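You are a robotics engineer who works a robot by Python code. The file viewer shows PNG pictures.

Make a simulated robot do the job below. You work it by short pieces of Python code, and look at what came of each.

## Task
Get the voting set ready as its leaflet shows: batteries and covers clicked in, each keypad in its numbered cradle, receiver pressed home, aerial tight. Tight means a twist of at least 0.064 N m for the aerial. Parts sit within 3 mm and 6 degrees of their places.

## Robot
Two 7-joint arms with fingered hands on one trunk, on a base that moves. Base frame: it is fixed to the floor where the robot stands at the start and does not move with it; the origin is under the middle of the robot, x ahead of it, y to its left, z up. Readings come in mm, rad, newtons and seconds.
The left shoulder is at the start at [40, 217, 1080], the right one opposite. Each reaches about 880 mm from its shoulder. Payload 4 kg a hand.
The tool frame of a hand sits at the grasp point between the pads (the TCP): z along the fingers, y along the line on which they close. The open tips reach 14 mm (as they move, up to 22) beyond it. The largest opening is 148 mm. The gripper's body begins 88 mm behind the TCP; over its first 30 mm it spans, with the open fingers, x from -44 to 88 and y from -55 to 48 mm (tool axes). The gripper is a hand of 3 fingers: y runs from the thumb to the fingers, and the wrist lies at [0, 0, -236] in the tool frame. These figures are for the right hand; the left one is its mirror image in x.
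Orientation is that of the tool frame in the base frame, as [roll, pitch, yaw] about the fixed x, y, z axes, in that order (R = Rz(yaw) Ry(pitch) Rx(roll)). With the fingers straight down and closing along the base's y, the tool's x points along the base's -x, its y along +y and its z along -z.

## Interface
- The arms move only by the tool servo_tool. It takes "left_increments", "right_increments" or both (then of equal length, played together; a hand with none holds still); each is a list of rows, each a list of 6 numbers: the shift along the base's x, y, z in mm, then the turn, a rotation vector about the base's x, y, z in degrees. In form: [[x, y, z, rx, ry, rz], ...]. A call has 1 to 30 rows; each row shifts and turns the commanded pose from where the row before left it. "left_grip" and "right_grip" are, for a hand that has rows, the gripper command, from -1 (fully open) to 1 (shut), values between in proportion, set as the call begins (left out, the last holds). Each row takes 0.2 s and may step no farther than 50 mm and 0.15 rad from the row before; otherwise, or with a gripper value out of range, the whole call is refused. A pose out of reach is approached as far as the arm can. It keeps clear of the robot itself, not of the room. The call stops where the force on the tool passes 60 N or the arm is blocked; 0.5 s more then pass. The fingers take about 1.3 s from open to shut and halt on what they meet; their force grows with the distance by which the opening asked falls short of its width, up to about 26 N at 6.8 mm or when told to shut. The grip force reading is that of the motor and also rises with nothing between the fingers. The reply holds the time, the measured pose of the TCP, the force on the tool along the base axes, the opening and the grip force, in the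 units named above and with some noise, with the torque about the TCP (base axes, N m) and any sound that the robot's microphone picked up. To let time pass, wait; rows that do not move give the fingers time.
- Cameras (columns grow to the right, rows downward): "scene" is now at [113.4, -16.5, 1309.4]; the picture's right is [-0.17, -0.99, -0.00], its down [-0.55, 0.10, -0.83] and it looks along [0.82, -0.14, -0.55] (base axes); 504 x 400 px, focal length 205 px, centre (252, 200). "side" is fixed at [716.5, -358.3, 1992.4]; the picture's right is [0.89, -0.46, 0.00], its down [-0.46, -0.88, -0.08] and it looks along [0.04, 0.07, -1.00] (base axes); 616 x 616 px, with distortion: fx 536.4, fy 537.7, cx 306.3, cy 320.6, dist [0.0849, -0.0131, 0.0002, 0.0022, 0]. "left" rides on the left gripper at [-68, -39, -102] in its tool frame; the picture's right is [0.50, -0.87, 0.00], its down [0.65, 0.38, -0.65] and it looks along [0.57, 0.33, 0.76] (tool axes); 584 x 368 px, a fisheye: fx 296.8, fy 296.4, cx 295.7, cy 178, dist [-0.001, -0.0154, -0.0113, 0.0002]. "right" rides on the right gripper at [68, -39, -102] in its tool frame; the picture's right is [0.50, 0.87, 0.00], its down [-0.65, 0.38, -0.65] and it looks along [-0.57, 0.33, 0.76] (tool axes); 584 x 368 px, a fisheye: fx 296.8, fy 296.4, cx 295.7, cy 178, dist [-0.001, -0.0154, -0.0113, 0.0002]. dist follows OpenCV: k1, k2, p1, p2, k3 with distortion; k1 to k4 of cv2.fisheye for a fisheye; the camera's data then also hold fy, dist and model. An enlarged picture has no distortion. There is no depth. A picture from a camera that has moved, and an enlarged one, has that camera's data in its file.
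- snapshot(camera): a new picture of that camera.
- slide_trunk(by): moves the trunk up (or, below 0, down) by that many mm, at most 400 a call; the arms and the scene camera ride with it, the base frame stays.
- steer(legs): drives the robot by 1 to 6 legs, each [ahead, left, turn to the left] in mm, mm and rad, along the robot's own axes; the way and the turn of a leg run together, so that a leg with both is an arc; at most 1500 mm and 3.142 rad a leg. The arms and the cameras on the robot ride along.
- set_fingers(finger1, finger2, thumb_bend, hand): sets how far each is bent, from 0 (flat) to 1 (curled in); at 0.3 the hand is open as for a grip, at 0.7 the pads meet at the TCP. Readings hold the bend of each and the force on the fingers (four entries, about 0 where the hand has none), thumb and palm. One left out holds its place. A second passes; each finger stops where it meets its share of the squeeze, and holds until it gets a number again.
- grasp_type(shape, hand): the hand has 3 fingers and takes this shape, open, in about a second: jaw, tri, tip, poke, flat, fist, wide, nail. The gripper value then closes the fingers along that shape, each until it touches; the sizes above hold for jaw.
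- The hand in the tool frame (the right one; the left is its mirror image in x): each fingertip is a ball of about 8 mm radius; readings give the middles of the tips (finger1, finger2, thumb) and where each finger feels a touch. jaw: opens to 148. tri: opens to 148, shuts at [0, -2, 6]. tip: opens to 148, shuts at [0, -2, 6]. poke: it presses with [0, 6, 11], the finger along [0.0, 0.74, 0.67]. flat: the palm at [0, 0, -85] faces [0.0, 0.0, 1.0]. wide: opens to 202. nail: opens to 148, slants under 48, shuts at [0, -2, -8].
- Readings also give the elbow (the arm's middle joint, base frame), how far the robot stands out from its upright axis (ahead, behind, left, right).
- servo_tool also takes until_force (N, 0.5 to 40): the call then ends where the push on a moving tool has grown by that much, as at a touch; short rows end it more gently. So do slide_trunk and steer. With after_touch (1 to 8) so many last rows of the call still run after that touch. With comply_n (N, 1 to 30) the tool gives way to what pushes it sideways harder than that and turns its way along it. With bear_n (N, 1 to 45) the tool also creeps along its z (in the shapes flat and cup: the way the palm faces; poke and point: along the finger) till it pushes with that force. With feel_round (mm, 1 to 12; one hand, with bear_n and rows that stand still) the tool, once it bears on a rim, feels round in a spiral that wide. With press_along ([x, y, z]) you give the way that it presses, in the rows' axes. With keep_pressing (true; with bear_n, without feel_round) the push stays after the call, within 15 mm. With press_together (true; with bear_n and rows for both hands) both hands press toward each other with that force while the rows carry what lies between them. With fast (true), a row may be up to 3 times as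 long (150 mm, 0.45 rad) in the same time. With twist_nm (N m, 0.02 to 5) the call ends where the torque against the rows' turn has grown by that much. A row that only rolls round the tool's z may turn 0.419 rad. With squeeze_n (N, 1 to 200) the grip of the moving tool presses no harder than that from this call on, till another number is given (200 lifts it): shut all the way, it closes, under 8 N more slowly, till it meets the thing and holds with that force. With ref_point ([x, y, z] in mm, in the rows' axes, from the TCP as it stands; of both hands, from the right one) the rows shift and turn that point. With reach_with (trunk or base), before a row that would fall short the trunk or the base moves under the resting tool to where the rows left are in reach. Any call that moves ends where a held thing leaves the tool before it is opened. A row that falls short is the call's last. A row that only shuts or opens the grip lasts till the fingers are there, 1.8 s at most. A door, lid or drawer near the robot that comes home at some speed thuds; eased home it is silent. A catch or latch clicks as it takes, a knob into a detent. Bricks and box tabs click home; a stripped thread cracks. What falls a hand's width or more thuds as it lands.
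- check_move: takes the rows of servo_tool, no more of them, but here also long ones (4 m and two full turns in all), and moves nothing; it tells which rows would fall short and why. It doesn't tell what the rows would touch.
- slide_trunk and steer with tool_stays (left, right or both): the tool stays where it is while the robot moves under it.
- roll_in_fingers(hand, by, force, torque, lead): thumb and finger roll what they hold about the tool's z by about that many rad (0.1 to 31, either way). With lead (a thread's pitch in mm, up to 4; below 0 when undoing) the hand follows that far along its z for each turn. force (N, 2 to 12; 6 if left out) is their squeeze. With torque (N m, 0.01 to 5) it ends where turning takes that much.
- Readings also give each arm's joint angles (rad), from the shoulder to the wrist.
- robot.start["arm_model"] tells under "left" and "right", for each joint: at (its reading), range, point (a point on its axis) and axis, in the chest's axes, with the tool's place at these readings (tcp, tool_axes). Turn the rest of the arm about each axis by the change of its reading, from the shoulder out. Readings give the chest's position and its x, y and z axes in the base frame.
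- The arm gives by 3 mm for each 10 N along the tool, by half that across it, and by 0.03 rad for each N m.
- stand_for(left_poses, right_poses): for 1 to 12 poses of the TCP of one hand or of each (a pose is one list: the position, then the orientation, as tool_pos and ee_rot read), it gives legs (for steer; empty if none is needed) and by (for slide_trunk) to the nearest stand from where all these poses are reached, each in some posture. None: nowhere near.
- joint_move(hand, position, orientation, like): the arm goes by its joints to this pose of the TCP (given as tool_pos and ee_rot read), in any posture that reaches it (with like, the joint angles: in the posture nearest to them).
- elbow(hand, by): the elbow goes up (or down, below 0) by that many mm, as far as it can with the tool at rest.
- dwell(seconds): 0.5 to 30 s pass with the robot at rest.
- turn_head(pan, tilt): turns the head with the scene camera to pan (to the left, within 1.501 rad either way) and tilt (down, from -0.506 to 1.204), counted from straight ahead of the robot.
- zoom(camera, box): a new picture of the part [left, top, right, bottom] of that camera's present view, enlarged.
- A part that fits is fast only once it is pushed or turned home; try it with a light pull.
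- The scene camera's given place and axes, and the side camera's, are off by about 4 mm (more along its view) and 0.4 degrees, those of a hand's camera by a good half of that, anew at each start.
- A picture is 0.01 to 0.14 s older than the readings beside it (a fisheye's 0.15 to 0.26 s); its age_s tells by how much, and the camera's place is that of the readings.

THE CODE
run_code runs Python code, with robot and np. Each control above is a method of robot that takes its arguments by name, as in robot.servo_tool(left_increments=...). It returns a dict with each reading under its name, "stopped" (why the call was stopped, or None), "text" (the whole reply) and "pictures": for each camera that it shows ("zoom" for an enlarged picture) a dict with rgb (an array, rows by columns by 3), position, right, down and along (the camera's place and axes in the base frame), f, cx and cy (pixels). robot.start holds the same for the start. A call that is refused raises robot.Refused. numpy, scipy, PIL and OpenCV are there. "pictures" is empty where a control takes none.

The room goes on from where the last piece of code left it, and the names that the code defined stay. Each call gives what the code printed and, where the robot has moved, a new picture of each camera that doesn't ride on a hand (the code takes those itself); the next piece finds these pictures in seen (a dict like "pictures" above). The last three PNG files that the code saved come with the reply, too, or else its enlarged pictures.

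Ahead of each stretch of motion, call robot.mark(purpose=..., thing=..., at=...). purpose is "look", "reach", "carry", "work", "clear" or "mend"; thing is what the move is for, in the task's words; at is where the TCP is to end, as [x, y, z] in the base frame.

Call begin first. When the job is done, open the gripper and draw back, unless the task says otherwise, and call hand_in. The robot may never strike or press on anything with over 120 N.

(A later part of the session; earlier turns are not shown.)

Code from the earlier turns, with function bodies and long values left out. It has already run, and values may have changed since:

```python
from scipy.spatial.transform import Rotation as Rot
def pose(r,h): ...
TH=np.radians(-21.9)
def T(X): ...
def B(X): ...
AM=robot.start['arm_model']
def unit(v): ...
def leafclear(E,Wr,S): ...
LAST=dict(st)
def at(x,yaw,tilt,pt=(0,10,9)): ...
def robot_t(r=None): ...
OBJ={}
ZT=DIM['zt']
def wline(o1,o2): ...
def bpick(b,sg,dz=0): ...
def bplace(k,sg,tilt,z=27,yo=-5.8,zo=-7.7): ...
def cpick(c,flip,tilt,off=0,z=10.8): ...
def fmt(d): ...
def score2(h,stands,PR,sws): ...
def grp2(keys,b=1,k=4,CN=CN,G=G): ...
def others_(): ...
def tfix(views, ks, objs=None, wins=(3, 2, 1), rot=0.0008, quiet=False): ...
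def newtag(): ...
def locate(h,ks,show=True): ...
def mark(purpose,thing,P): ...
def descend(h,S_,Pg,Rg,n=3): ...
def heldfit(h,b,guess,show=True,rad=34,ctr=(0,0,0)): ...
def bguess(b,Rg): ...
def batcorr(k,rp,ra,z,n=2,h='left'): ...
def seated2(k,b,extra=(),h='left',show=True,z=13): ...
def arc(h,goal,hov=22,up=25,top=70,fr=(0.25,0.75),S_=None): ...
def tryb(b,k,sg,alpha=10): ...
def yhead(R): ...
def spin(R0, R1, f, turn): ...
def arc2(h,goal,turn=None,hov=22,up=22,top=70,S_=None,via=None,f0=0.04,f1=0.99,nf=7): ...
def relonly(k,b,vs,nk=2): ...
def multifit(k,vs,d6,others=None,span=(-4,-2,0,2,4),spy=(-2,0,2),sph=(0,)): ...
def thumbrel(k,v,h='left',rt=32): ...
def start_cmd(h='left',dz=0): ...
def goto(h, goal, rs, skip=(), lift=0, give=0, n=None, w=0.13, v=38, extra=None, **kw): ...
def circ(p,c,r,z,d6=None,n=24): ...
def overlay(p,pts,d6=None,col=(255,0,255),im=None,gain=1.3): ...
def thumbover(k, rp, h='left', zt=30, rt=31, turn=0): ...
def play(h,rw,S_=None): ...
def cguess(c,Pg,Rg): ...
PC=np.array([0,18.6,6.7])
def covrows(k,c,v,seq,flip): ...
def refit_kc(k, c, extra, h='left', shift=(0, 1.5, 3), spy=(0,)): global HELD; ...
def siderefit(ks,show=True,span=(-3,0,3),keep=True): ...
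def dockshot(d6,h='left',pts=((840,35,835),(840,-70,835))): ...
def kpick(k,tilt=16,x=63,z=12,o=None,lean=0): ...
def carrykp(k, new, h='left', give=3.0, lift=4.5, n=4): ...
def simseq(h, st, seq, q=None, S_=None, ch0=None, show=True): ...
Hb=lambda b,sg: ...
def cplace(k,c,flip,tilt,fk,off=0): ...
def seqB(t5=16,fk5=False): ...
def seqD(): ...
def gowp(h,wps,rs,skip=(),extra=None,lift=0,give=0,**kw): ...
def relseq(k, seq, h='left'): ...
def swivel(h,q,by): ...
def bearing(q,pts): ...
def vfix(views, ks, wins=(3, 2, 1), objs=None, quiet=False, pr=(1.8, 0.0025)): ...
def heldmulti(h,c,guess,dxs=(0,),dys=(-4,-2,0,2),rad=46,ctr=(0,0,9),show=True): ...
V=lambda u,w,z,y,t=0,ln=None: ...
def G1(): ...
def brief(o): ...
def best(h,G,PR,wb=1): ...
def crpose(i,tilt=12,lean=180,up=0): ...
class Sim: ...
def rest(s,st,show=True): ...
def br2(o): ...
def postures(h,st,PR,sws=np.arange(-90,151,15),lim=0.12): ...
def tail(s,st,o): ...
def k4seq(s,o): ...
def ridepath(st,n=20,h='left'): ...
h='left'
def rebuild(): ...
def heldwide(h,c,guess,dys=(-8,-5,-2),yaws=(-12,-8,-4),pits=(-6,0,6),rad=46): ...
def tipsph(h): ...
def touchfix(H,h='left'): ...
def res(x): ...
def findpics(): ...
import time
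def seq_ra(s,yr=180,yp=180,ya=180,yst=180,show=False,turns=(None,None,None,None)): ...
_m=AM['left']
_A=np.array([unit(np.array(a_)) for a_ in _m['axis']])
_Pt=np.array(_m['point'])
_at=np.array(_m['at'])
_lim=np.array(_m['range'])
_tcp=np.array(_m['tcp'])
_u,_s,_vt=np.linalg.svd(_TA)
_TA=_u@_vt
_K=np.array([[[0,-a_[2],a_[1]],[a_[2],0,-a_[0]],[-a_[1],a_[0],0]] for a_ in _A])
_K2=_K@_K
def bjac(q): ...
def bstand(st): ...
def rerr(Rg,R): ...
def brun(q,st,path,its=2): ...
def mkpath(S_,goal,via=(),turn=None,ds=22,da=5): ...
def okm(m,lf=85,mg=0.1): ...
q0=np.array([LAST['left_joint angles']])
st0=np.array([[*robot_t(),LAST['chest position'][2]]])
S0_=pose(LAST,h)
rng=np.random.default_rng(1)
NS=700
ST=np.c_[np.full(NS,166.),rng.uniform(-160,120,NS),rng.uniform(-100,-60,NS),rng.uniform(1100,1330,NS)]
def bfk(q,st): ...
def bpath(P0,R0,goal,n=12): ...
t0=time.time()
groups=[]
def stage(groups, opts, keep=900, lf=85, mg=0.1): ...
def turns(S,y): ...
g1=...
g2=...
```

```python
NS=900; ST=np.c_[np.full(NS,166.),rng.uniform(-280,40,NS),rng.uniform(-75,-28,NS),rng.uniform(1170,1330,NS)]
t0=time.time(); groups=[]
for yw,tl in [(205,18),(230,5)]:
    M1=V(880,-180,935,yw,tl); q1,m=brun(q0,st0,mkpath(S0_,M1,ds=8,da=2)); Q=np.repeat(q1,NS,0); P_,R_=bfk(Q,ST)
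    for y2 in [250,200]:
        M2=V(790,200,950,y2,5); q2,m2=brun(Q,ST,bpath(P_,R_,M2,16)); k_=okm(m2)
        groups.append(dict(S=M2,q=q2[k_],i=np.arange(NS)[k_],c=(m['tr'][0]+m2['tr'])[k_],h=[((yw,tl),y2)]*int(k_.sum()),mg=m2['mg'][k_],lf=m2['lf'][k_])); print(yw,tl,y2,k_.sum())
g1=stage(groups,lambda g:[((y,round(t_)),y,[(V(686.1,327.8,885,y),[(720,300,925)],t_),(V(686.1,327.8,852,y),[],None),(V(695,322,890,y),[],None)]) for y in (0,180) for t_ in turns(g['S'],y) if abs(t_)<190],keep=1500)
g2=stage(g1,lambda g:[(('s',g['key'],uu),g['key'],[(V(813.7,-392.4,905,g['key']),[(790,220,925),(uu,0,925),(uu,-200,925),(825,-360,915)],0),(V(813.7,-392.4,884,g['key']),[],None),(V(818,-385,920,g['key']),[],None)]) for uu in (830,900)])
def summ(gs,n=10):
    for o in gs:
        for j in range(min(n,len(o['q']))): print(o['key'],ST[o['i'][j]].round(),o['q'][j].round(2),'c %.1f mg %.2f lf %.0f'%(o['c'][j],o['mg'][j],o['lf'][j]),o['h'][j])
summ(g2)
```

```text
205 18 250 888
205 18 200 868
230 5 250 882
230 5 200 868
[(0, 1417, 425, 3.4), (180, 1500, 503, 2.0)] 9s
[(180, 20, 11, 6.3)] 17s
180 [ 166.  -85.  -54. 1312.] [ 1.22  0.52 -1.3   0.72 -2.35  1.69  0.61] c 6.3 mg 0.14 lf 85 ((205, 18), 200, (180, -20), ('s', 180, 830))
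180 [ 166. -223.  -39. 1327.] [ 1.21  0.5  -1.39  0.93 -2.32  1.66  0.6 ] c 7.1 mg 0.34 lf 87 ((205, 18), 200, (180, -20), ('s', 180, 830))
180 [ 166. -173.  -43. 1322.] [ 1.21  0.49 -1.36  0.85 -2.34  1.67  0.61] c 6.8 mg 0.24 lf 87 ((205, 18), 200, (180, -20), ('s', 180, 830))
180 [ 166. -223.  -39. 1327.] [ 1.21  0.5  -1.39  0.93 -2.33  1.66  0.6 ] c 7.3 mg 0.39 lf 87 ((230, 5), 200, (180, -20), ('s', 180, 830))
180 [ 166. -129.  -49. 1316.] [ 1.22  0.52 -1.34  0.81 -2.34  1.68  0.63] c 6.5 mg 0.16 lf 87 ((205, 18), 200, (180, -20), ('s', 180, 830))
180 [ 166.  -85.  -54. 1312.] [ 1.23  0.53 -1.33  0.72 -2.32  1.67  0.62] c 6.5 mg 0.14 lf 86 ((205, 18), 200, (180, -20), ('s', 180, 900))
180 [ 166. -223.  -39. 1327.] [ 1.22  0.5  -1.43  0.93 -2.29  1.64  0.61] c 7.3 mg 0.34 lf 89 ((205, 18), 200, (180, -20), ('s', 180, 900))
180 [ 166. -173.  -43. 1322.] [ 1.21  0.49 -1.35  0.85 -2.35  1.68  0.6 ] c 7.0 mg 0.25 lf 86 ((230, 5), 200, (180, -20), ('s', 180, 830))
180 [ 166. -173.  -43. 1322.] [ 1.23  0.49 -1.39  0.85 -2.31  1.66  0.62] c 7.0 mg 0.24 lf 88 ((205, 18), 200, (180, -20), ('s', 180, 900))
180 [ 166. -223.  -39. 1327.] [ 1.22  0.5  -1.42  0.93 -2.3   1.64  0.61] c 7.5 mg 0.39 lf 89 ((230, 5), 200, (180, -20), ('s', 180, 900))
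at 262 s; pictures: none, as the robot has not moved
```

```python
def bswivel(q,by):
    q=q.copy(); P0,R0,J,pts=bjac(q); z0=pts[:,3,2]
    for it in range(45):
        P,R,J,pts=bjac(q); nv=np.linalg.svd(J)[2][:,-1]; dz=(bjac(q+1e-4*nv)[3][:,3,2]-pts[:,3,2])/1e-4; need=z0+by-pts[:,3,2]
        stp=np.clip(need/np.where(np.abs(dz)<8,np.inf,dz),-.07,.07); q2=q+nv*stp[:,None]; okk=(np.minimum(q2-_lim[:,0],_lim[:,1]-q2).min(1)>0.08); q=np.where(okk[:,None],q2,q)
        P,R,J,pts=bjac(q); e=np.concatenate([(P0-P)/300,rerr(R0,R)],1); q=q+np.einsum('nij,ni->nj',J,np.linalg.solve(J@J.transpose(0,2,1)+1e-4*np.eye(6),e[...,None])[...,0])
    return q
def withelbow(gs,bys=(60,),cost=1.2):
    out=[]
    for g in gs:
        o=dict(g); qs=[g['q']]+[bswivel(g['q'],b_) for b_ in bys]; n=len(bys)+1
        o['q']=np.concatenate(qs); o['c']=np.concatenate([g['c']]+[g['c']+cost]*len(bys)); o['h']=g['h']+[x+('E%+d'%b_,) for b_ in bys for x in g['h']]
        for n_ in ('i','mg','lf'): o[n_]=np.tile(g[n_],n)
        out.append(o)
    return out
t0=time.time()
g2=stage(withelbow(g1),lambda g:[(('s',g['key'],t_),(g['key']+t_)%360,[(V(813.7,-392.4,905,g['key']+t_),[(790,220,925),(850,0,925),(850,-200,925),(825,-360,915)],t_),(V(813.7,-392.4,884,g['key']+t_),[],None),(V(818,-385,920,g['key']+t_),[],None)]) for t_ in (0,-180)],keep=1000)
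summ(g2,8)
g3=stage(g2,lambda g:[(('a',t_),(g['key']+t_)%360,[(V(686.3,228,950,g['key']+t_),[(850,-200,945),(840,0,950),(740,180,960)],t_),(V(686.3,228,868,g['key']+t_),[],None),(V(690,226,900,g['key']+t_),[],None)]) for t_ in (45,90,135,180,225,270)],keep=400)
summ(g3,3)
```

```text
[(180, 282, 51, 6.3), (0, 97, 46, 6.4)] 16s
180 [ 166.  -85.  -54. 1312.] [ 1.22  0.52 -1.31  0.72 -2.35  1.69  0.62] c 6.3 mg 0.14 lf 86 ((205, 18), 200, (180, -20), ('s', 180, 0))
180 [ 166. -223.  -39. 1327.] [ 1.21  0.5  -1.4   0.93 -2.32  1.65  0.6 ] c 7.1 mg 0.34 lf 88 ((205, 18), 200, (180, -20), ('s', 180, 0))
180 [ 166. -173.  -43. 1322.] [ 1.22  0.49 -1.37  0.85 -2.33  1.67  0.61] c 6.8 mg 0.24 lf 87 ((205, 18), 200, (180, -20), ('s', 180, 0))
180 [ 166. -223.  -39. 1327.] [ 1.21  0.5  -1.4   0.93 -2.32  1.66  0.6 ] c 7.3 mg 0.39 lf 87 ((230, 5), 200, (180, -20), ('s', 180, 0))
180 [ 166. -129.  -49. 1316.] [ 1.22  0.52 -1.35  0.81 -2.33  1.68  0.63] c 6.5 mg 0.16 lf 87 ((205, 18), 200, (180, -20), ('s', 180, 0))
180 [ 166.  -96.  -56. 1293.] [ 1.22  0.66 -1.3   0.91 -2.36  1.74  0.68] c 6.6 mg 0.16 lf 85 ((205, 18), 250, (180, -70), ('s', 180, 0))
180 [ 166. -173.  -43. 1322.] [ 1.21  0.49 -1.36  0.85 -2.35  1.68  0.61] c 7.0 mg 0.25 lf 86 ((230, 5), 200, (180, -20), ('s', 180, 0))
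180 [ 166. -173.  -43. 1322.] [ 1.22  0.49 -1.38  0.85 -2.32  1.66  0.62] c 7.6 mg 0.34 lf 88 ((205, 18), 250, (0, 110), ('s', 0, -180))
0 [ 166. -163.  -43. 1309.] [ 1.28  0.44 -1.48  0.8  -2.23  1.64 -2.53] c 6.8 mg 0.34 lf 87 ((205, 18), 200, (180, -20), ('s', 180, -180))
0 [ 166. -154.  -45. 1304.] [ 1.29  0.5  -1.48  0.85 -2.22  1.64 -2.49] c 6.8 mg 0.32 lf 89 ((205, 18), 200, (180, -20), ('s', 180, -180))
0 [ 166. -198.  -37. 1328.] [ 1.27  0.35 -1.51  0.73 -2.2   1.59 -2.58] c 6.9 mg 0.34 lf 88 ((205, 18), 200, (180, -20), ('s', 180, -180))
0 [ 166. -163.  -43. 1309.] [ 1.28  0.44 -1.47  0.8  -2.24  1.64 -2.53] c 6.9 mg 0.38 lf 87 ((230, 5), 200, (180, -20), ('s', 180, -180))
0 [ 166. -126.  -50. 1289.] [ 1.28  0.58 -1.43  0.9  -2.26  1.7  -2.47] c 6.6 mg 0.27 lf 87 ((205, 18), 200, (180, -20), ('s', 180, -180))
0 [ 166. -133.  -47. 1311.] [ 1.29  0.47 -1.5   0.77 -2.19  1.62 -2.5 ] c 6.7 mg 0.29 lf 89 ((205, 18), 200, (180, -20), ('s', 180, -180))
0 [ 166. -184.  -42. 1309.] [ 1.29  0.5  -1.51  0.89 -2.21  1.63 -2.49] c 6.9 mg 0.34 lf 90 ((205, 18), 200, (180, -20), ('s', 180, -180))
0 [ 166. -219.  -36. 1308.] [ 1.28  0.44 -1.48  0.88 -2.26  1.66 -2.55] c 7.0 mg 0.34 lf 85 ((205, 18), 200, (180, -20), ('s', 180, -180))
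[(225, 260, 68, 9.8), (270, 271, 71, 9.8), (315, 193, 38, 10.0), (0, 126, 28, 11.9), (45, 179, 68, 9.9), (90, 101, 50, 9.9), (135, 97, 46, 9.9), (180, 97, 46, 10.5)] 20s
225 [ 166.  -85.  -54. 1312.] [ 0.79  1.98 -1.96  1.9  -1.74  0.5   1.48] c 9.8 mg 0.14 lf 86 ((205, 18), 200, (180, -20), ('s', 180, 0), ('a', 45))
225 [ 166. -223.  -39. 1327.] [ 0.81  1.8  -1.82  1.54 -1.43  0.71  0.83] c 10.6 mg 0.34 lf 88 ((205, 18), 200, (180, -20), ('s', 180, 0), ('a', 45))
225 [ 166. -173.  -43. 1322.] [ 0.8   1.87 -1.85  1.69 -1.54  0.63  1.07] c 10.3 mg 0.24 lf 87 ((205, 18), 200, (180, -20), ('s', 180, 0), ('a', 45))
270 [ 166.  -85.  -54. 1312.] [ 0.72  1.97 -1.93  1.9  -1.71  0.46  2.28] c 9.8 mg 0.14 lf 86 ((205, 18), 200, (180, -20), ('s', 180, 0), ('a', 90))
270 [ 166. -223.  -39. 1327.] [ 0.72  1.79 -1.76  1.54 -1.39  0.68  1.61] c 10.6 mg 0.34 lf 88 ((205, 18), 200, (180, -20), ('s', 180, 0), ('a', 90))
270 [ 166. -173.  -43. 1322.] [ 0.72  1.86 -1.8   1.69 -1.5   0.6   1.85] c 10.3 mg 0.24 lf 87 ((205, 18), 200, (180, -20), ('s', 180, 0), ('a', 90))
315 [ 166. -223.  -39. 1327.] [ 0.63  1.79 -1.69  1.54 -1.35  0.65  2.38] c 10.6 mg 0.34 lf 88 ((205, 18), 200, (180, -20), ('s', 180, 0), ('a', 135))
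315 [ 166. -173.  -43. 1322.] [ 0.63  1.85 -1.74  1.69 -1.45  0.56  2.63] c 10.3 mg 0.24 lf 87 ((205, 18), 200, (180, -20), ('s', 180, 0), ('a', 135))
315 [ 166. -223.  -39. 1327.] [ 0.61  1.79 -1.68  1.54 -1.34  0.64  2.38] c 10.8 mg 0.39 lf 87 ((230, 5), 200, (180, -20), ('s', 180, 0), ('a', 135))
0 [ 166. -277.  -40. 1305.] [ 0.91  1.87 -1.95  1.4  -1.23  0.77  2.86] c 11.9 mg 0.14 lf 94 ((205, 18), 250, (0, 110), ('s', 0, -180), ('a', 180))
0 [ 166. -277.  -40. 1305.] [ 0.79  1.85 -1.89  1.4  -1.13  0.72  2.83] c 12.1 mg 0.17 lf 89 ((230, 5), 250, (0, 110), ('s', 0, -180), ('a', 180))
0 [ 166. -232.  -56. 1174.] [ 0.91  2.38 -1.92  1.63 -1.23  0.94  2.79] c 11.9 mg 0.11 lf 121 ((205, 18), 250, (0, 110), ('s', 0, -180), ('a', 180))
45 [ 166. -163.  -43. 1309.] [ 1.01  1.89 -1.91  1.74 -1.72  0.81 -2.04] c 10.3 mg 0.34 lf 87 ((205, 18), 200, (180, -20), ('s', 180, -180), ('a', 45))
45 [ 166. -154.  -45. 1304.] [ 1.07  1.95 -1.96  1.77 -1.74  0.81 -2.03] c 10.3 mg 0.32 lf 89 ((205, 18), 200, (180, -20), ('s', 180, -180), ('a', 45))
45 [ 166. -198.  -37. 1328.] [ 0.93  1.76 -1.82  1.6  -1.64  0.8  -2.17] c 10.4 mg 0.34 lf 88 ((205, 18), 200, (180, -20), ('s', 180, -180), ('a', 45))
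90 [ 166. -163.  -43. 1309.] [ 0.94  1.89 -1.87  1.74 -1.69  0.77 -1.25] c 10.3 mg 0.34 lf 87 ((205, 18), 200, (180, -20), ('s', 180, -180), ('a', 90))
90 [ 166. -154.  -45. 1304.] [ 1.    1.94 -1.93  1.77 -1.71  0.78 -1.23] c 10.3 mg 0.32 lf 89 ((205, 18), 200, (180, -20), ('s', 180, -180), ('a', 90))
90 [ 166. -198.  -37. 1328.] [ 0.84  1.76 -1.76  1.6  -1.61  0.78 -1.38] c 10.4 mg 0.34 lf 88 ((205, 18), 200, (180, -20), ('s', 180, -180), ('a', 90))
135 [ 166. -163.  -43. 1309.] [ 0.87  1.88 -1.82  1.74 -1.65  0.73 -0.46] c 10.3 mg 0.34 lf 87 ((205, 18), 200, (180, -20), ('s', 180, -180), ('a', 135))
135 [ 166. -154.  -45. 1304.] [ 0.94  1.94 -1.9   1.77 -1.67  0.74 -0.44] c 10.3 mg 0.32 lf 89 ((205, 18), 200, (180, -20), ('s', 180, -180), ('a', 135))
135 [ 166. -198.  -37. 1328.] [ 0.75  1.76 -1.7   1.6  -1.58  0.75 -0.59] c 10.4 mg 0.34 lf 88 ((205, 18), 200, (180, -20), ('s', 180, -180), ('a', 135))
180 [ 166. -163.  -43. 1309.] [ 0.79  1.88 -1.78  1.74 -1.62  0.7   0.33] c 10.9 mg 0.34 lf 87 ((205, 18), 200, (180, -20), ('s', 180, -180), ('a', 180))
180 [ 166. -154.  -45. 1304.] [ 0.87  1.93 -1.86  1.77 -1.64  0.7   0.35] c 10.9 mg 0.32 lf 89 ((205, 18), 200, (180, -20), ('s', 180, -180), ('a', 180))
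180 [ 166. -198.  -37. 1328.] [ 0.66  1.76 -1.63  1.6  -1.56  0.73  0.19] c 11.0 mg 0.34 lf 88 ((205, 18), 200, (180, -20), ('s', 180, -180), ('a', 180))
at 262 s; pictures: none, as the robot has not moved
```

```python
t0=time.time()
g3b=[g for g in g3 if g['key'] in (225,270,315)]
g4=stage(g3b,lambda g:[(('st',y),y,[(V(849.8,-428,925,y),[(790,130,935),(870,-20,940),(880,-250,940),(860,-400,935)],y-g['key']),(V(849.8,-428,908,y),[],None),(V(849.8,-428,900,y-280),[],-280),(V(849.8,-428,985,y-280),[],0)]) for y in (270,285,300)],keep=400)
summ(g4,4)
def kopts(k,i,via_in,via_out,zc=965):
    def f(g):
        out=[]
        for ln in (0,180):
            if ln and k in('k3','k4'): continue
            o=OBJ[k]; Gp=kpick(k,15 if ln==0 else 5,lean=ln); yp=(o[2]+ln)%360; a_=np.radians(o[2]); up=at((o[0]-20*np.cos(a_),o[1]-20*np.sin(a_),ZT+125),yp,0,PC); yc=(180+ln)%360
            for t1 in turns(g['S'],yp):
                for t2 in turns(up,yc):
                    if abs(t2)>200: continue
                    hv=(Gp[0]+[0,0,35],Gp[1]); Gc=crpose(i,0,yc)
                    out.append(((k,ln,round(t1),round(t2)),yc,[(hv,via_in,t1),(Gp,[],None),(up,[],None),((Gc[0]+[0,0,40],Gc[1]),via_out,t2),(Gc,[],None),((Gc[0]+[0,0,35],Gc[1]),[],None)]))
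        return out
    return f
g5=stage(g4,kopts('k4',4,[(900,-300,960)],[]),keep=300); summ(g5,4)
g6=stage(g5,kopts('k6',6,[(830,0,960)],[(780,110,965),(890,20,970),(900,-280,970)]),keep=300); summ(g6,4)
```

```text
[(270, 258, 28, 20.6), (285, 277, 34, 20.5), (300, 266, 32, 20.6)] 9s
270 [ 166. -277.  -40. 1305.] [ 1.55  0.57 -1.89  0.95 -1.84  1.54 -2.71] c 20.7 mg 0.26 lf 94 ((205, 18), 250, (0, 110), ('s', 0, -180), ('a', 45), ('st', 270))
270 [ 166. -277.  -40. 1305.] [ 1.55  0.57 -1.88  0.95 -1.85  1.55 -2.71] c 20.7 mg 0.26 lf 94 ((205, 18), 250, (0, 110), ('s', 0, -180), ('a', 90), ('st', 270))
270 [ 166. -277.  -40. 1305.] [ 1.55  0.57 -1.88  0.95 -1.85  1.55 -2.71] c 20.7 mg 0.26 lf 94 ((205, 18), 250, (0, 110), ('s', 0, -180), ('a', 135), ('st', 270))
270 [ 166. -247.  -42. 1310.] [ 1.51  0.53 -1.83  0.86 -1.88  1.58 -2.73] c 20.6 mg 0.21 lf 93 ((205, 18), 250, (0, 110), ('s', 0, -180), ('a', 45), ('st', 270))
285 [ 166. -264.  -39. 1301.] [ 1.52  0.51 -1.81  0.87 -1.91  1.61 -2.5 ] c 20.6 mg 0.34 lf 86 ((205, 18), 250, (0, 110), ('s', 0, -180), ('a', 45), ('st', 285))
285 [ 166. -264.  -39. 1301.] [ 1.52  0.51 -1.8   0.87 -1.92  1.61 -2.5 ] c 20.6 mg 0.34 lf 86 ((205, 18), 250, (0, 110), ('s', 0, -180), ('a', 90), ('st', 285))
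285 [ 166. -264.  -39. 1301.] [ 1.52  0.51 -1.8   0.87 -1.92  1.61 -2.5 ] c 20.6 mg 0.34 lf 86 ((205, 18), 250, (0, 110), ('s', 0, -180), ('a', 135), ('st', 285))
285 [ 166. -250.  -41. 1327.] [ 1.48  0.5  -1.84  0.82 -1.86  1.54 -2.48] c 20.6 mg 0.34 lf 99 ((205, 18), 250, (0, 110), ('s', 0, -180), ('a', 90), ('st', 285))
300 [ 166. -264.  -39. 1301.] [ 1.52  0.51 -1.8   0.87 -1.92  1.61 -2.24] c 20.7 mg 0.34 lf 86 ((205, 18), 250, (0, 110), ('s', 0, -180), ('a', 45), ('st', 300))
300 [ 166. -264.  -39. 1301.] [ 1.51  0.51 -1.79  0.87 -1.93  1.61 -2.24] c 20.7 mg 0.34 lf 86 ((205, 18), 250, (0, 110), ('s', 0, -180), ('a', 90), ('st', 300))
300 [ 166. -264.  -39. 1301.] [ 1.51  0.51 -1.79  0.87 -1.93  1.62 -2.24] c 20.7 mg 0.34 lf 86 ((205, 18), 250, (0, 110), ('s', 0, -180), ('a', 135), ('st', 300))
300 [ 166. -250.  -41. 1327.] [ 1.48  0.5  -1.83  0.82 -1.87  1.54 -2.22] c 20.7 mg 0.34 lf 99 ((205, 18), 250, (0, 110), ('s', 0, -180), ('a', 90), ('st', 300))
[] 12s
[] 12s
at 262 s; pictures: none, as the robot has not moved
```

```python
def trace(q,st,S,segs,names=None):
    q=np.array([q],float); st=np.array([st],float)
    for j,(goal,via,turn) in enumerate(segs):
        q,m=brun(q,st,mkpath(S,goal,via,turn)); S=goal
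        print('   %-6s'%(names[j] if names else j),q[0].round(2),'e%.0f lf%.0f mg%.2f sp%.2f'%(m['e'][0],m['lf'][0],m['mg'][0],m['sp'][0]),m['E'][0].round())
    return q[0],S
g=g4[1]; j=3; print(ST[g['i'][j]])
for lab,key,fn in kopts('k4',4,[(900,-300,960)],[])(g): print(lab); trace(g['q'][j],ST[g['i'][j]],g['S'],fn)
```

```text
[ 166.   -249.58  -40.86 1326.79]
('k4', 0, 158, 17)
   0      [ 1.11  0.92 -1.55  1.05 -2.11  1.07  0.36] e0 lf112 mg0.59 sp0.11 [ 680.  -46. 1219.]
   1      [ 1.04  0.86 -1.53  0.94 -2.07  0.99  0.33] e0 lf88 mg0.77 sp0.06 [ 675.  -62. 1197.]
   2      [ 1.32  0.5  -1.59  0.05 -1.88  1.49 -0.48] e42 lf103 mg0.00 sp0.33 [ 678. -208. 1244.]
   3      [ 1.3   0.57 -1.64  0.03 -1.92  1.81 -0.41] e69 lf154 mg0.00 sp0.06 [ 683. -183. 1239.]
   4      [ 1.22  0.56 -1.6   0.03 -1.88  1.69 -0.36] e65 lf127 mg0.00 sp0.06 [ 677. -182. 1216.]
   5      [ 1.29  0.57 -1.64  0.03 -1.92  1.79 -0.4 ] e68 lf138 mg0.00 sp0.05 [ 683. -183. 1236.]
('k4', 0, -202, 17)
   0      [ 1.13  0.53 -2.57  0.03 -2.86 -1.25 -3.  ] e739 lf0 mg0.00 sp2.41 [ 661. -163. 1167.]
   1      [ 1.07  0.52 -2.57  0.03 -2.86 -1.17 -3.  ] e42 lf52 mg0.00 sp0.04 [ 652. -163. 1150.]
   2      [ 1.31  0.55 -2.57  0.03 -2.86 -1.53 -2.88] e68 lf67 mg0.00 sp0.07 [ 680. -174. 1221.]
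   3      [ 1.3   0.59 -2.57  0.03 -2.86 -1.84 -2.47] e65 lf136 mg0.00 sp0.06 [ 683. -157. 1220.]
   4      [ 1.22  0.59 -2.57  0.03 -2.86 -1.72 -2.53] e62 lf110 mg0.00 sp0.06 [ 675. -154. 1196.]
   5      [ 1.29  0.59 -2.57  0.03 -2.86 -1.82 -2.48] e64 lf121 mg0.00 sp0.05 [ 682. -157. 1217.]
at 262 s; pictures: none, as the robot has not moved
```

```python
def kopts(k,i,via_in,via_out,arc=30,lns=(0,180),tc=0):
    def f(g):
        out=[]
        for ln in lns:
            o=OBJ[k]; Gp=kpick(k,15 if ln==0 else 5,lean=ln); yp=(o[2]+ln)%360; a_=np.radians(o[2]); up=at((o[0]+(63-arc)*np.cos(a_),o[1]+(63-arc)*np.sin(a_),ZT+125),yp,tc if ln==0 else 0,PC); yc=(180+ln)%360
            for t1 in turns(g['S'],yp):
                for t2 in turns(up,yc):
                    if abs(t2)>200: continue
                    hv=(Gp[0]+[0,0,35],Gp[1]); Gc=crpose(i,tc if ln==0 else -tc,yc)
                    out.append(((k,ln,round(t1),round(t2)),yc,[(hv,via_in,t1),(Gp,[],None),(up,[],None),((Gc[0]+[0,0,40],Gc[1]),via_out,t2),(Gc,[],None),((Gc[0]+[0,0,35],Gc[1]),[],None)]))
        return out
    return f
NS=700; ST=np.c_[np.full(NS,166.),rng.uniform(-290,-40,NS),rng.uniform(-68,-36,NS),rng.uniform(1220,1330,NS)]
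t0=time.time(); M1=V(880,-180,935,205,18); q1,m=brun(q0,st0,mkpath(S0_,M1,ds=8,da=2)); Q=np.repeat(q1,NS,0); P_,R_=bfk(Q,ST); M2=V(790,200,960,220,5); q2,m2=brun(Q,ST,bpath(P_,R_,M2,16)); k_=okm(m2)
groups=[dict(S=M2,q=q2[k_],i=np.arange(NS)[k_],c=(m['tr'][0]+m2['tr'])[k_],h=[()]*int(k_.sum()),mg=m2['mg'][k_],lf=m2['lf'][k_])]
g1=stage(groups,lambda g:[((y,round(t_)),y,[(V(686.1,327.8,885,y),[(720,300,925)],t_),(V(686.1,327.8,852,y),[],None),(V(695,322,890,y),[],None)]) for y in (0,180) for t_ in turns(g['S'],y) if abs(t_)<190],keep=1500)
g2=stage(withelbow(g1),lambda g:[(('s',g['key'],t_),(g['key']+t_)%360,[(V(813.7,-392.4,905,g['key']+t_),[(790,220,945),(850,0,960),(850,-200,945),(825,-360,920)],t_),(V(813.7,-392.4,884,g['key']+t_),[],None),(V(818,-385,920,g['key']+t_),[],None)]) for t_ in (0,)],keep=1000,lf=80)
g3=stage(g2,lambda g:[(('a',y),y,[(V(686.3,228,950,y),[(850,-200,955),(840,0,965),(740,180,965)],t_),(V(686.3,228,868,y),[],None),(V(690,226,900,y),[],None)]) for y in (270,315) for t_ in turns(g['S'],y) if t_>0],keep=600,lf=80)
g4=stage(withelbow(g3),lambda g:[(('st',y),y,[(V(849.8,-428,925,y),[(790,130,950),(870,-20,965),(880,-250,950),(860,-400,935)],y-g['key']),(V(849.8,-428,908,y),[],None),(V(849.8,-428,900,y-280),[],-280),(V(849.8,-428,985,y-280),[],0)]) for y in (280,)],keep=600,lf=80)
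summ(g4,12)
```

```text
[(0, 274, 274, 4.0), (180, 554, 554, 2.2)] 1s
[(180, 101, 87, 6.3)] 4s
[(270, 74, 68, 9.8), (315, 66, 60, 9.9)] 5s
[(280, 111, 50, 19.3)] 7s
280 [ 166. -103.  -66. 1282.] [ 1.44  0.85 -1.54  0.88 -2.14  1.77 -2.5 ] c 19.4 mg 0.14 lf 80 ((180, -40), ('s', 180, 0), ('a', 270), ('st', 280))
280 [ 166. -103.  -66. 1282.] [ 1.44  0.85 -1.54  0.88 -2.15  1.77 -2.51] c 19.4 mg 0.14 lf 80 ((180, -40), ('s', 180, 0), ('a', 315), ('st', 280))
280 [ 166.  -90.  -66. 1290.] [ 1.41  0.79 -1.48  0.79 -2.19  1.78 -2.55] c 19.3 mg 0.11 lf 81 ((180, -40), ('s', 180, 0), ('a', 315), ('st', 280))
280 [ 166.  -90.  -66. 1290.] [ 1.41  0.79 -1.49  0.79 -2.18  1.78 -2.55] c 19.3 mg 0.11 lf 81 ((180, -40), ('s', 180, 0), ('a', 270), ('st', 280))
280 [ 166. -119.  -66. 1278.] [ 1.46  0.9  -1.58  0.96 -2.12  1.76 -2.47] c 19.5 mg 0.15 lf 82 ((180, -40), ('s', 180, 0), ('a', 270), ('st', 280))
280 [ 166. -119.  -66. 1278.] [ 1.46  0.9  -1.57  0.96 -2.12  1.76 -2.47] c 19.5 mg 0.15 lf 82 ((180, -40), ('s', 180, 0), ('a', 315), ('st', 280))
280 [ 166. -138.  -64. 1276.] [ 1.47  0.91 -1.58  1.02 -2.12  1.76 -2.46] c 19.5 mg 0.16 lf 80 ((180, -40), ('s', 180, 0), ('a', 315), ('st', 280))
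280 [ 166. -138.  -64. 1276.] [ 1.47  0.91 -1.59  1.02 -2.11  1.76 -2.46] c 19.5 mg 0.16 lf 80 ((180, -40), ('s', 180, 0), ('a', 270), ('st', 280))
280 [ 166.  -87.  -66. 1296.] [ 1.39  0.76 -1.45  0.75 -2.21  1.78 -2.56] c 19.3 mg 0.10 lf 83 ((180, -40), ('s', 180, 0), ('a', 270), ('st', 280))
280 [ 166.  -87.  -66. 1296.] [ 1.39  0.76 -1.44  0.75 -2.22  1.78 -2.57] c 19.3 mg 0.10 lf 83 ((180, -40), ('s', 180, 0), ('a', 315), ('st', 280))
280 [ 166. -142.  -62. 1284.] [ 1.45  0.86 -1.58  0.99 -2.11  1.74 -2.47] c 19.5 mg 0.14 lf 81 ((180, -40), ('s', 180, 0), ('a', 315), ('st', 280))
280 [ 166. -142.  -62. 1284.] [ 1.46  0.86 -1.59  0.99 -2.11  1.74 -2.47] c 19.5 mg 0.14 lf 81 ((180, -40), ('s', 180, 0), ('a', 270), ('st', 280))
at 262 s; pictures: none, as the robot has not moved
```

```python
t0=time.time()
g5=stage(withelbow(g4),kopts('k4',4,[(900,-300,960)],[],lns=(0,),arc=10,tc=5),keep=500,lf=78); summ(g5,4)
g6=stage(withelbow(g5),kopts('k6',6,[(830,0,960)],[(780,110,965),(890,20,970),(895,-280,970)],arc=60,tc=5),keep=400,lf=78); summ(g6,4)
g7=stage(withelbow(g6),kopts('k5',5,[(890,-200,960),(860,0,960)],[(860,110,965),(890,20,970),(895,-220,970)],arc=30,tc=5),keep=400,lf=78); summ(g7,4)
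```

```text
[(180, 176, 45, 24.0)] 1s
180 [ 166. -103.  -66. 1282.] [ 0.91  1.52 -1.17  1.63 -2.15  1.54  0.82] c 24.1 mg 0.14 lf 80 ((180, -40), ('s', 180, 0), ('a', 270), ('st', 280), ('k4', 0, 163, 17))
180 [ 166. -103.  -66. 1282.] [ 0.9   1.52 -1.16  1.63 -2.15  1.54  0.82] c 24.1 mg 0.14 lf 80 ((180, -40), ('s', 180, 0), ('a', 315), ('st', 280), ('k4', 0, 163, 17))
180 [ 166.  -90.  -66. 1290.] [ 0.78  1.47 -1.01  1.6  -2.2   1.57  0.82] c 24.0 mg 0.11 lf 81 ((180, -40), ('s', 180, 0), ('a', 315), ('st', 280), ('k4', 0, 163, 17))
180 [ 166.  -90.  -66. 1290.] [ 0.79  1.47 -1.03  1.6  -2.2   1.57  0.82] c 24.0 mg 0.11 lf 81 ((180, -40), ('s', 180, 0), ('a', 270), ('st', 280), ('k4', 0, 163, 17))
[(180, 118, 34, 32.5), (0, 106, 38, 30.3)] 8s
180 [ 166. -103.  -66. 1282.] [ 1.01  1.11 -0.99  1.32 -2.5   1.89  0.68] c 32.6 mg 0.13 lf 80 ((180, -40), ('s', 180, 0), ('a', 270), ('st', 280), ('k4', 0, 163, 17), ('k6', 0, -187, 187))
180 [ 166. -103.  -66. 1282.] [ 1.01  1.11 -0.98  1.32 -2.51  1.89  0.68] c 32.6 mg 0.13 lf 80 ((180, -40), ('s', 180, 0), ('a', 315), ('st', 280), ('k4', 0, 163, 17), ('k6', 0, -187, 187))
180 [ 166.  -90.  -66. 1290.] [ 0.97  1.05 -0.91  1.27 -2.59  1.93  0.64] c 32.5 mg 0.11 lf 81 ((180, -40), ('s', 180, 0), ('a', 270), ('st', 280), ('k4', 0, 163, 17), ('k6', 0, -187, 187))
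180 [ 166.  -90.  -66. 1290.] [ 0.97  1.05 -0.9   1.27 -2.59  1.93  0.63] c 32.5 mg 0.11 lf 81 ((180, -40), ('s', 180, 0), ('a', 315), ('st', 280), ('k4', 0, 163, 17), ('k6', 0, -187, 187))
0 [ 166. -103.  -66. 1282.] [ 0.89  1.12 -0.87  1.49 -2.58  1.96 -2.37] c 30.3 mg 0.14 lf 80 ((180, -40), ('s', 180, 0), ('a', 270), ('st', 280), ('k4', 0, 163, 17), ('k6', 180, -7, -173))
0 [ 166. -103.  -66. 1282.] [ 0.89  1.12 -0.87  1.49 -2.59  1.97 -2.38] c 30.3 mg 0.14 lf 80 ((180, -40), ('s', 180, 0), ('a', 315), ('st', 280), ('k4', 0, 163, 17), ('k6', 180, -7, -173))
0 [ 166. -119.  -66. 1278.] [ 0.9   1.17 -0.91  1.53 -2.53  1.93 -2.34] c 30.4 mg 0.15 lf 82 ((180, -40), ('s', 180, 0), ('a', 270), ('st', 280), ('k4', 0, 163, 17), ('k6', 180, -7, -173))
0 [ 166. -119.  -66. 1278.] [ 0.9   1.16 -0.91  1.53 -2.53  1.93 -2.35] c 30.4 mg 0.15 lf 82 ((180, -40), ('s', 180, 0), ('a', 315), ('st', 280), ('k4', 0, 163, 17), ('k6', 180, -7, -173))
[(180, 11, 3, 41.2), (0, 18, 3, 38.9)] 14s
180 [ 166.  -87.  -66. 1296.] [ 1.8   1.24 -2.25  1.45 -1.89  1.3   0.98] c 41.2 mg 0.10 lf 83 ((180, -40), ('s', 180, 0), ('a', 270), ('st', 280), ('k4', 0, 163, 17), 'E+60', ('k6', 0, -187, 187), ('k5', 0, 132, -132))
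180 [ 166. -103.  -66. 1282.] [ 1.12  1.34 -1.29  1.5  -2.25  1.66  0.82] c 41.3 mg 0.11 lf 80 ((180, -40), ('s', 180, 0), ('a', 270), ('st', 280), ('k4', 0, 163, 17), ('k6', 0, -187, 187), 'E+60', ('k5', 0, 132, -132))
180 [ 166. -103.  -66. 1282.] [ 1.1   1.34 -1.27  1.5  -2.25  1.67  0.81] c 41.3 mg 0.11 lf 80 ((180, -40), ('s', 180, 0), ('a', 315), ('st', 280), ('k4', 0, 163, 17), ('k6', 0, -187, 187), 'E+60', ('k5', 0, 132, -132))
180 [ 166.  -87.  -66. 1296.] [ 1.76  1.25 -2.19  1.45 -1.92  1.33  0.97] c 41.4 mg 0.10 lf 83 ((180, -40), ('s', 180, 0), ('a', 315), ('st', 280), 'E+60', ('k4', 0, 163, 17), ('k6', 0, -187, 187), ('k5', 0, 132, -132))
0 [ 166. -103.  -66. 1282.] [ 0.94  1.36 -1.1   1.66 -2.32  1.71 -2.22] c 38.9 mg 0.13 lf 80 ((180, -40), ('s', 180, 0), ('a', 270), ('st', 280), ('k4', 0, 163, 17), ('k6', 180, -7, -173), 'E+60', ('k5', 180, 132, -132))
0 [ 166. -103.  -66. 1282.] [ 0.92  1.36 -1.08  1.66 -2.32  1.71 -2.22] c 38.9 mg 0.13 lf 80 ((180, -40), ('s', 180, 0), ('a', 315), ('st', 280), ('k4', 0, 163, 17), ('k6', 180, -7, -173), 'E+60', ('k5', 180, 132, -132))
0 [ 166. -103.  -66. 1282.] [ 1.06  1.37 -1.26  1.66 -2.28  1.66 -2.19] c 41.2 mg 0.13 lf 80 ((180, -40), ('s', 180, 0), ('a', 270), ('st', 280), ('k4', 0, 163, 17), ('k6', 0, -187, 187), 'E+60', ('k5', 180, -48, -132))
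0 [ 166. -103.  -66. 1282.] [ 1.05  1.37 -1.25  1.66 -2.28  1.67 -2.19] c 41.2 mg 0.13 lf 80 ((180, -40), ('s', 180, 0), ('a', 315), ('st', 280), ('k4', 0, 163, 17), ('k6', 0, -187, 187), 'E+60', ('k5', 180, -48, -132))
at 262 s; pictures: none, as the robot has not moved
```

```python
def ra_trace(st,E1=0,E2=0,tilt=None):
    print(st,E1,E2); st=np.array(st,float); P_,R_=bfk(q1,st[None]); S=(P_[0],R_[0]); print('   ridden',T(S[0]).round(),round(yhead(S[1])))
    q,S=trace(q1[0],st,S,[(V(686.1,327.8,885,180),[(740,270,960)],None),(V(686.1,327.8,852,180),[],None),(V(695,322,890,180),[],None)],['rhov','rpick','rup'])
    if E1: q=bswivel(q[None],E1)[0]
    q,S=trace(q,st,S,[(V(850,0,960,180),[(790,220,945)],0),(V(850,-200,945,180),[],0),(V(813.7,-392.4,905,180),[(825,-360,920)],0),(V(813.7,-392.4,884,180),[],None),(V(818,-385,920,180),[],None)],['mid','mid2','shov','sock','sup'])
    q,S=trace(q,st,S,[(V(686.3,228,950,280),[(850,-200,955),(840,0,965),(740,180,965)],100),(V(686.3,228,868,280),[],None),(V(690,226,900,280),[],None)],['ahov','apick','aup'])
    if E2: q=bswivel(q[None],E2)[0]
    q,S=trace(q,st,S,[(V(870,-20,965,280),[(790,130,950)],0),(V(849.8,-428,925,280),[(880,-250,950),(860,-400,935)],0),(V(849.8,-428,908,280),[],None),(V(849.8,-428,900,0),[],-280),(V(849.8,-428,985,0),[],0)],['mid','sthov','stud','screw','up'])
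    return q,S
for st in [(166,-200,-46,1325),(166,-150,-52,1325)]:
    for E in (0,60): ra_trace(st,E,0)
```

```text
(166, -200, -46, 1325) 0 0
   ridden [ 706.  272. 1063.] 240
   rhov   [ 1.31  1.93 -2.43  1.21 -1.05  0.75 -0.52] e0 lf304 mg0.14 sp0.20 [ 521.  248. 1331.]
   rpick  [ 1.74  2.03 -2.57  1.13 -1.45  0.92 -0.44] e2 lf347 mg0.00 sp0.41 [ 491.  259. 1276.]
   rup    [ 1.32  1.84 -2.55  1.1  -0.8   0.77 -0.7 ] e17 lf342 mg0.00 sp0.55 [ 545.  234. 1321.]
   mid    [ 1.06  1.52 -1.47  1.45 -1.94  1.38  0.33] e6 lf194 mg0.24 sp0.31 [ 639.  147. 1305.]
   mid2   [ 1.17  1.12 -1.45  1.38 -2.15  1.55  0.61] e0 lf162 mg0.71 sp0.05 [ 695.   19. 1257.]
   shov   [ 1.2   0.63 -1.47  1.01 -2.22  1.57  0.73] e0 lf114 mg0.64 sp0.06 [ 688. -155. 1216.]
   sock   [ 1.17  0.6  -1.46  0.95 -2.22  1.52  0.72] e0 lf99 mg0.64 sp0.03 [ 683. -161. 1204.]
   sup    [ 1.23  0.66 -1.48  1.05 -2.22  1.59  0.73] e0 lf113 mg0.64 sp0.05 [ 693. -145. 1225.]
   ahov   [ 0.95  2.04 -1.91  1.69 -1.5   0.78  1.81] e0 lf132 mg0.52 sp0.07 [ 506.  247. 1399.]
   apick  [ 1.1   1.86 -2.24  1.55 -1.38  0.55  1.84] e0 lf259 mg0.33 sp0.12 [ 547.  232. 1346.]
   aup    [ 1.04  1.93 -2.09  1.61 -1.46  0.66  1.84] e0 lf260 mg0.40 sp0.08 [ 531.  240. 1365.]
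   mid    [ 1.07  1.45 -1.42  1.36 -1.97  1.45  2.04] e0 lf198 mg0.55 sp0.08 [ 652.  127. 1295.]
   sthov  [ 1.27  0.42 -1.45  0.55 -2.19  1.6   2.2 ] e0 lf129 mg0.51 sp0.11 [ 665. -229. 1228.]
   stud   [ 1.25  0.38 -1.43  0.45 -2.18  1.56  2.16] e0 lf115 mg0.42 sp0.05 [ 656. -241. 1219.]
   screw  [ 1.28  0.35 -1.69  0.39 -1.9   1.47 -2.72] e0 lf113 mg0.28 sp0.09 [ 652. -250. 1223.]
   up     [ 1.45  0.5  -1.73  0.73 -1.96  1.61 -2.59] e0 lf139 mg0.36 sp0.17 [ 685. -210. 1280.]
(166, -200, -46, 1325) 60 0
   ridden [ 706.  272. 1063.] 240
   rhov   [ 1.31  1.93 -2.43  1.21 -1.05  0.75 -0.52] e0 lf304 mg0.14 sp0.20 [ 521.  248. 1331.]
   rpick  [ 1.74  2.03 -2.57  1.13 -1.45  0.92 -0.44] e2 lf347 mg0.00 sp0.41 [ 491.  259. 1276.]
   rup    [ 1.32  1.84 -2.55  1.1  -0.8   0.77 -0.7 ] e17 lf342 mg0.00 sp0.55 [ 545.  234. 1321.]
   mid    [ 1.06  1.52 -1.47  1.45 -1.94  1.38  0.33] e6 lf194 mg0.24 sp0.31 [ 639.  147. 1305.]
   mid2   [ 1.17  1.12 -1.45  1.38 -2.15  1.55  0.61] e0 lf162 mg0.71 sp0.05 [ 695.   19. 1257.]
   shov   [ 1.2   0.63 -1.47  1.01 -2.22  1.57  0.73] e0 lf114 mg0.64 sp0.06 [ 688. -155. 1216.]
   sock   [ 1.17  0.6  -1.46  0.95 -2.22  1.52  0.72] e0 lf99 mg0.64 sp0.03 [ 683. -161. 1204.]
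   sup    [ 1.23  0.66 -1.48  1.05 -2.22  1.59  0.73] e0 lf113 mg0.64 sp0.05 [ 693. -145. 1225.]
   ahov   [ 0.95  2.04 -1.91  1.69 -1.5   0.78  1.81] e0 lf132 mg0.52 sp0.07 [ 506.  247. 1399.]
   apick  [ 1.1   1.86 -2.24  1.55 -1.38  0.55  1.84] e0 lf259 mg0.33 sp0.12 [ 547.  232. 1346.]
   aup    [ 1.04  1.93 -2.09  1.61 -1.46  0.66  1.84] e0 lf260 mg0.40 sp0.08 [ 531.  240. 1365.]
   mid    [ 1.07  1.45 -1.42  1.36 -1.97  1.45  2.04] e0 lf198 mg0.55 sp0.08 [ 652.  127. 1295.]
   sthov  [ 1.27  0.42 -1.45  0.55 -2.19  1.6   2.2 ] e0 lf129 mg0.51 sp0.11 [ 665. -229. 1228.]
   stud   [ 1.25  0.38 -1.43  0.45 -2.18  1.56  2.16] e0 lf115 mg0.42 sp0.05 [ 656. -241. 1219.]
   screw  [ 1.28  0.35 -1.69  0.39 -1.9   1.47 -2.72] e0 lf113 mg0.28 sp0.09 [ 652. -250. 1223.]
   up     [ 1.45  0.5  -1.73  0.73 -1.96  1.61 -2.59] e0 lf139 mg0.36 sp0.17 [ 685. -210. 1280.]
(166, -150, -52, 1325) 0 0
   ridden [ 752.  263. 1063.] 234
   rhov   [ 1.3   2.06 -2.41  1.39 -1.19  0.67 -0.3 ] e0 lf305 mg0.15 sp0.21 [ 526.  281. 1345.]
   rpick  [ 1.52  2.07 -2.55  1.31 -1.33  0.71 -0.28] e0 lf354 mg0.01 sp0.14 [ 519.  285. 1307.]
   rup    [ 1.04  1.94 -2.37  1.39 -0.77  0.53 -0.49] e6 lf350 mg0.03 sp0.57 [ 566.  256. 1364.]
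   mid    [ 0.44  1.6  -0.92  1.53 -1.88  1.29  0.47] e0 lf200 mg0.30 sp0.11 [ 661.  163. 1321.]
   mid2   [ 0.82  1.11 -0.91  1.39 -2.43  1.79  0.54] e0 lf135 mg0.43 sp0.08 [ 700.   33. 1213.]
   shov   [ 1.04  0.6  -1.04  0.94 -2.59  1.78  0.6 ] e0 lf91 mg0.27 sp0.07 [ 678. -151. 1179.]
   sock   [ 1.01  0.57 -1.03  0.88 -2.59  1.73  0.59] e0 lf78 mg0.27 sp0.03 [ 672. -157. 1170.]
   sup    [ 1.05  0.64 -1.05  0.99 -2.59  1.82  0.59] e0 lf90 mg0.27 sp0.06 [ 685. -142. 1187.]
   ahov   [ 0.44  2.04 -1.81  1.82 -0.99  0.33  1.78] e0 lf104 mg0.27 sp0.14 [ 587.  216. 1447.]
   apick  [ 0.54  1.82 -1.99  1.67 -0.92  0.2   1.79] e0 lf259 mg0.58 sp0.08 [ 617.  212. 1374.]
   aup    [ 0.47  1.9  -1.88  1.73 -0.97  0.26  1.82] e0 lf260 mg0.64 sp0.06 [ 609.  213. 1403.]
   mid    [ 0.09  1.47 -0.37  1.44 -2.09  1.54  2.11] e0 lf199 mg0.66 sp0.22 [ 665.  153. 1280.]
   sthov  [ 1.2   0.36 -0.9   0.37 -2.71  1.72  2.06] e1 lf110 mg0.15 sp0.18 [ 649. -241. 1217.]
   stud   [ 1.22  0.3  -0.86  0.2  -2.7   1.61  2.02] e2 lf112 mg0.16 sp0.10 [ 637. -260. 1222.]
   screw  [ 1.21  0.3  -0.96  0.19 -2.59  1.58 -2.85] e4 lf107 mg0.16 sp0.09 [ 636. -260. 1218.]
   up     [ 1.25  0.48 -1.03  0.62 -2.66  1.9  -2.77] e6 lf127 mg0.13 sp0.30 [ 673. -212. 1237.]
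(166, -150, -52, 1325) 60 0
   ridden [ 752.  263. 1063.] 234
   rhov   [ 1.3   2.06 -2.41  1.39 -1.19  0.67 -0.3 ] e0 lf305 mg0.15 sp0.21 [ 526.  281. 1345.]
   rpick  [ 1.52  2.07 -2.55  1.31 -1.33  0.71 -0.28] e0 lf354 mg0.01 sp0.14 [ 519.  285. 1307.]
   rup    [ 1.04  1.94 -2.37  1.39 -0.77  0.53 -0.49] e6 lf350 mg0.03 sp0.57 [ 566.  256. 1364.]
   mid    [-0.23  1.66 -0.34  1.53 -1.77  1.18  0.5 ] e0 lf202 mg0.36 sp0.19 [ 667.  154. 1340.]
   mid2   [ 0.67  1.03 -0.63  1.39 -2.64  1.96  0.41] e1 lf109 mg0.22 sp0.30 [ 689.   28. 1183.]
   shov   [ 0.99  0.58 -0.91  0.94 -2.73  1.86  0.54] e0 lf81 mg0.13 sp0.07 [ 672. -153. 1167.]
   sock   [ 0.97  0.55 -0.89  0.88 -2.73  1.8   0.53] e0 lf68 mg0.13 sp0.03 [ 665. -159. 1158.]
   sup    [ 1.    0.61 -0.91  0.99 -2.73  1.9   0.53] e0 lf80 mg0.13 sp0.06 [ 678. -144. 1174.]
   ahov   [-1.    0.65  1.2   1.82 -2.7   2.07  1.34] e0 lf90 mg0.14 sp0.14 [ 413.  282. 1168.]
   apick  [-0.9   0.61  1.01  1.67 -2.7   1.83  1.39] e0 lf259 mg0.16 sp0.08 [ 411.  264. 1135.]
   aup    [-0.94  0.64  1.08  1.73 -2.69  1.92  1.39] e0 lf260 mg0.17 sp0.04 [ 415.  272. 1149.]
   mid    [-0.02  1.18  0.17  1.44 -2.66  2.03  1.79] e0 lf163 mg0.17 sp0.15 [ 643.  143. 1190.]
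   sthov  [ 1.19  0.35 -0.83  0.37 -2.78  1.73  2.05] e1 lf99 mg0.08 sp0.18 [ 648. -242. 1215.]
   stud   [ 1.21  0.3  -0.78  0.2  -2.78  1.62  2.01] e2 lf112 mg0.08 sp0.10 [ 637. -260. 1222.]
   screw  [ 1.2   0.29 -0.8   0.19 -2.75  1.59 -2.86] e4 lf107 mg0.08 sp0.09 [ 636. -260. 1218.]
   up     [ 1.23  0.46 -0.93  0.62 -2.77  1.94 -2.81] e6 lf127 mg0.09 sp0.31 [ 671. -214. 1231.]
at 262 s; pictures: none, as the robot has not moved
```

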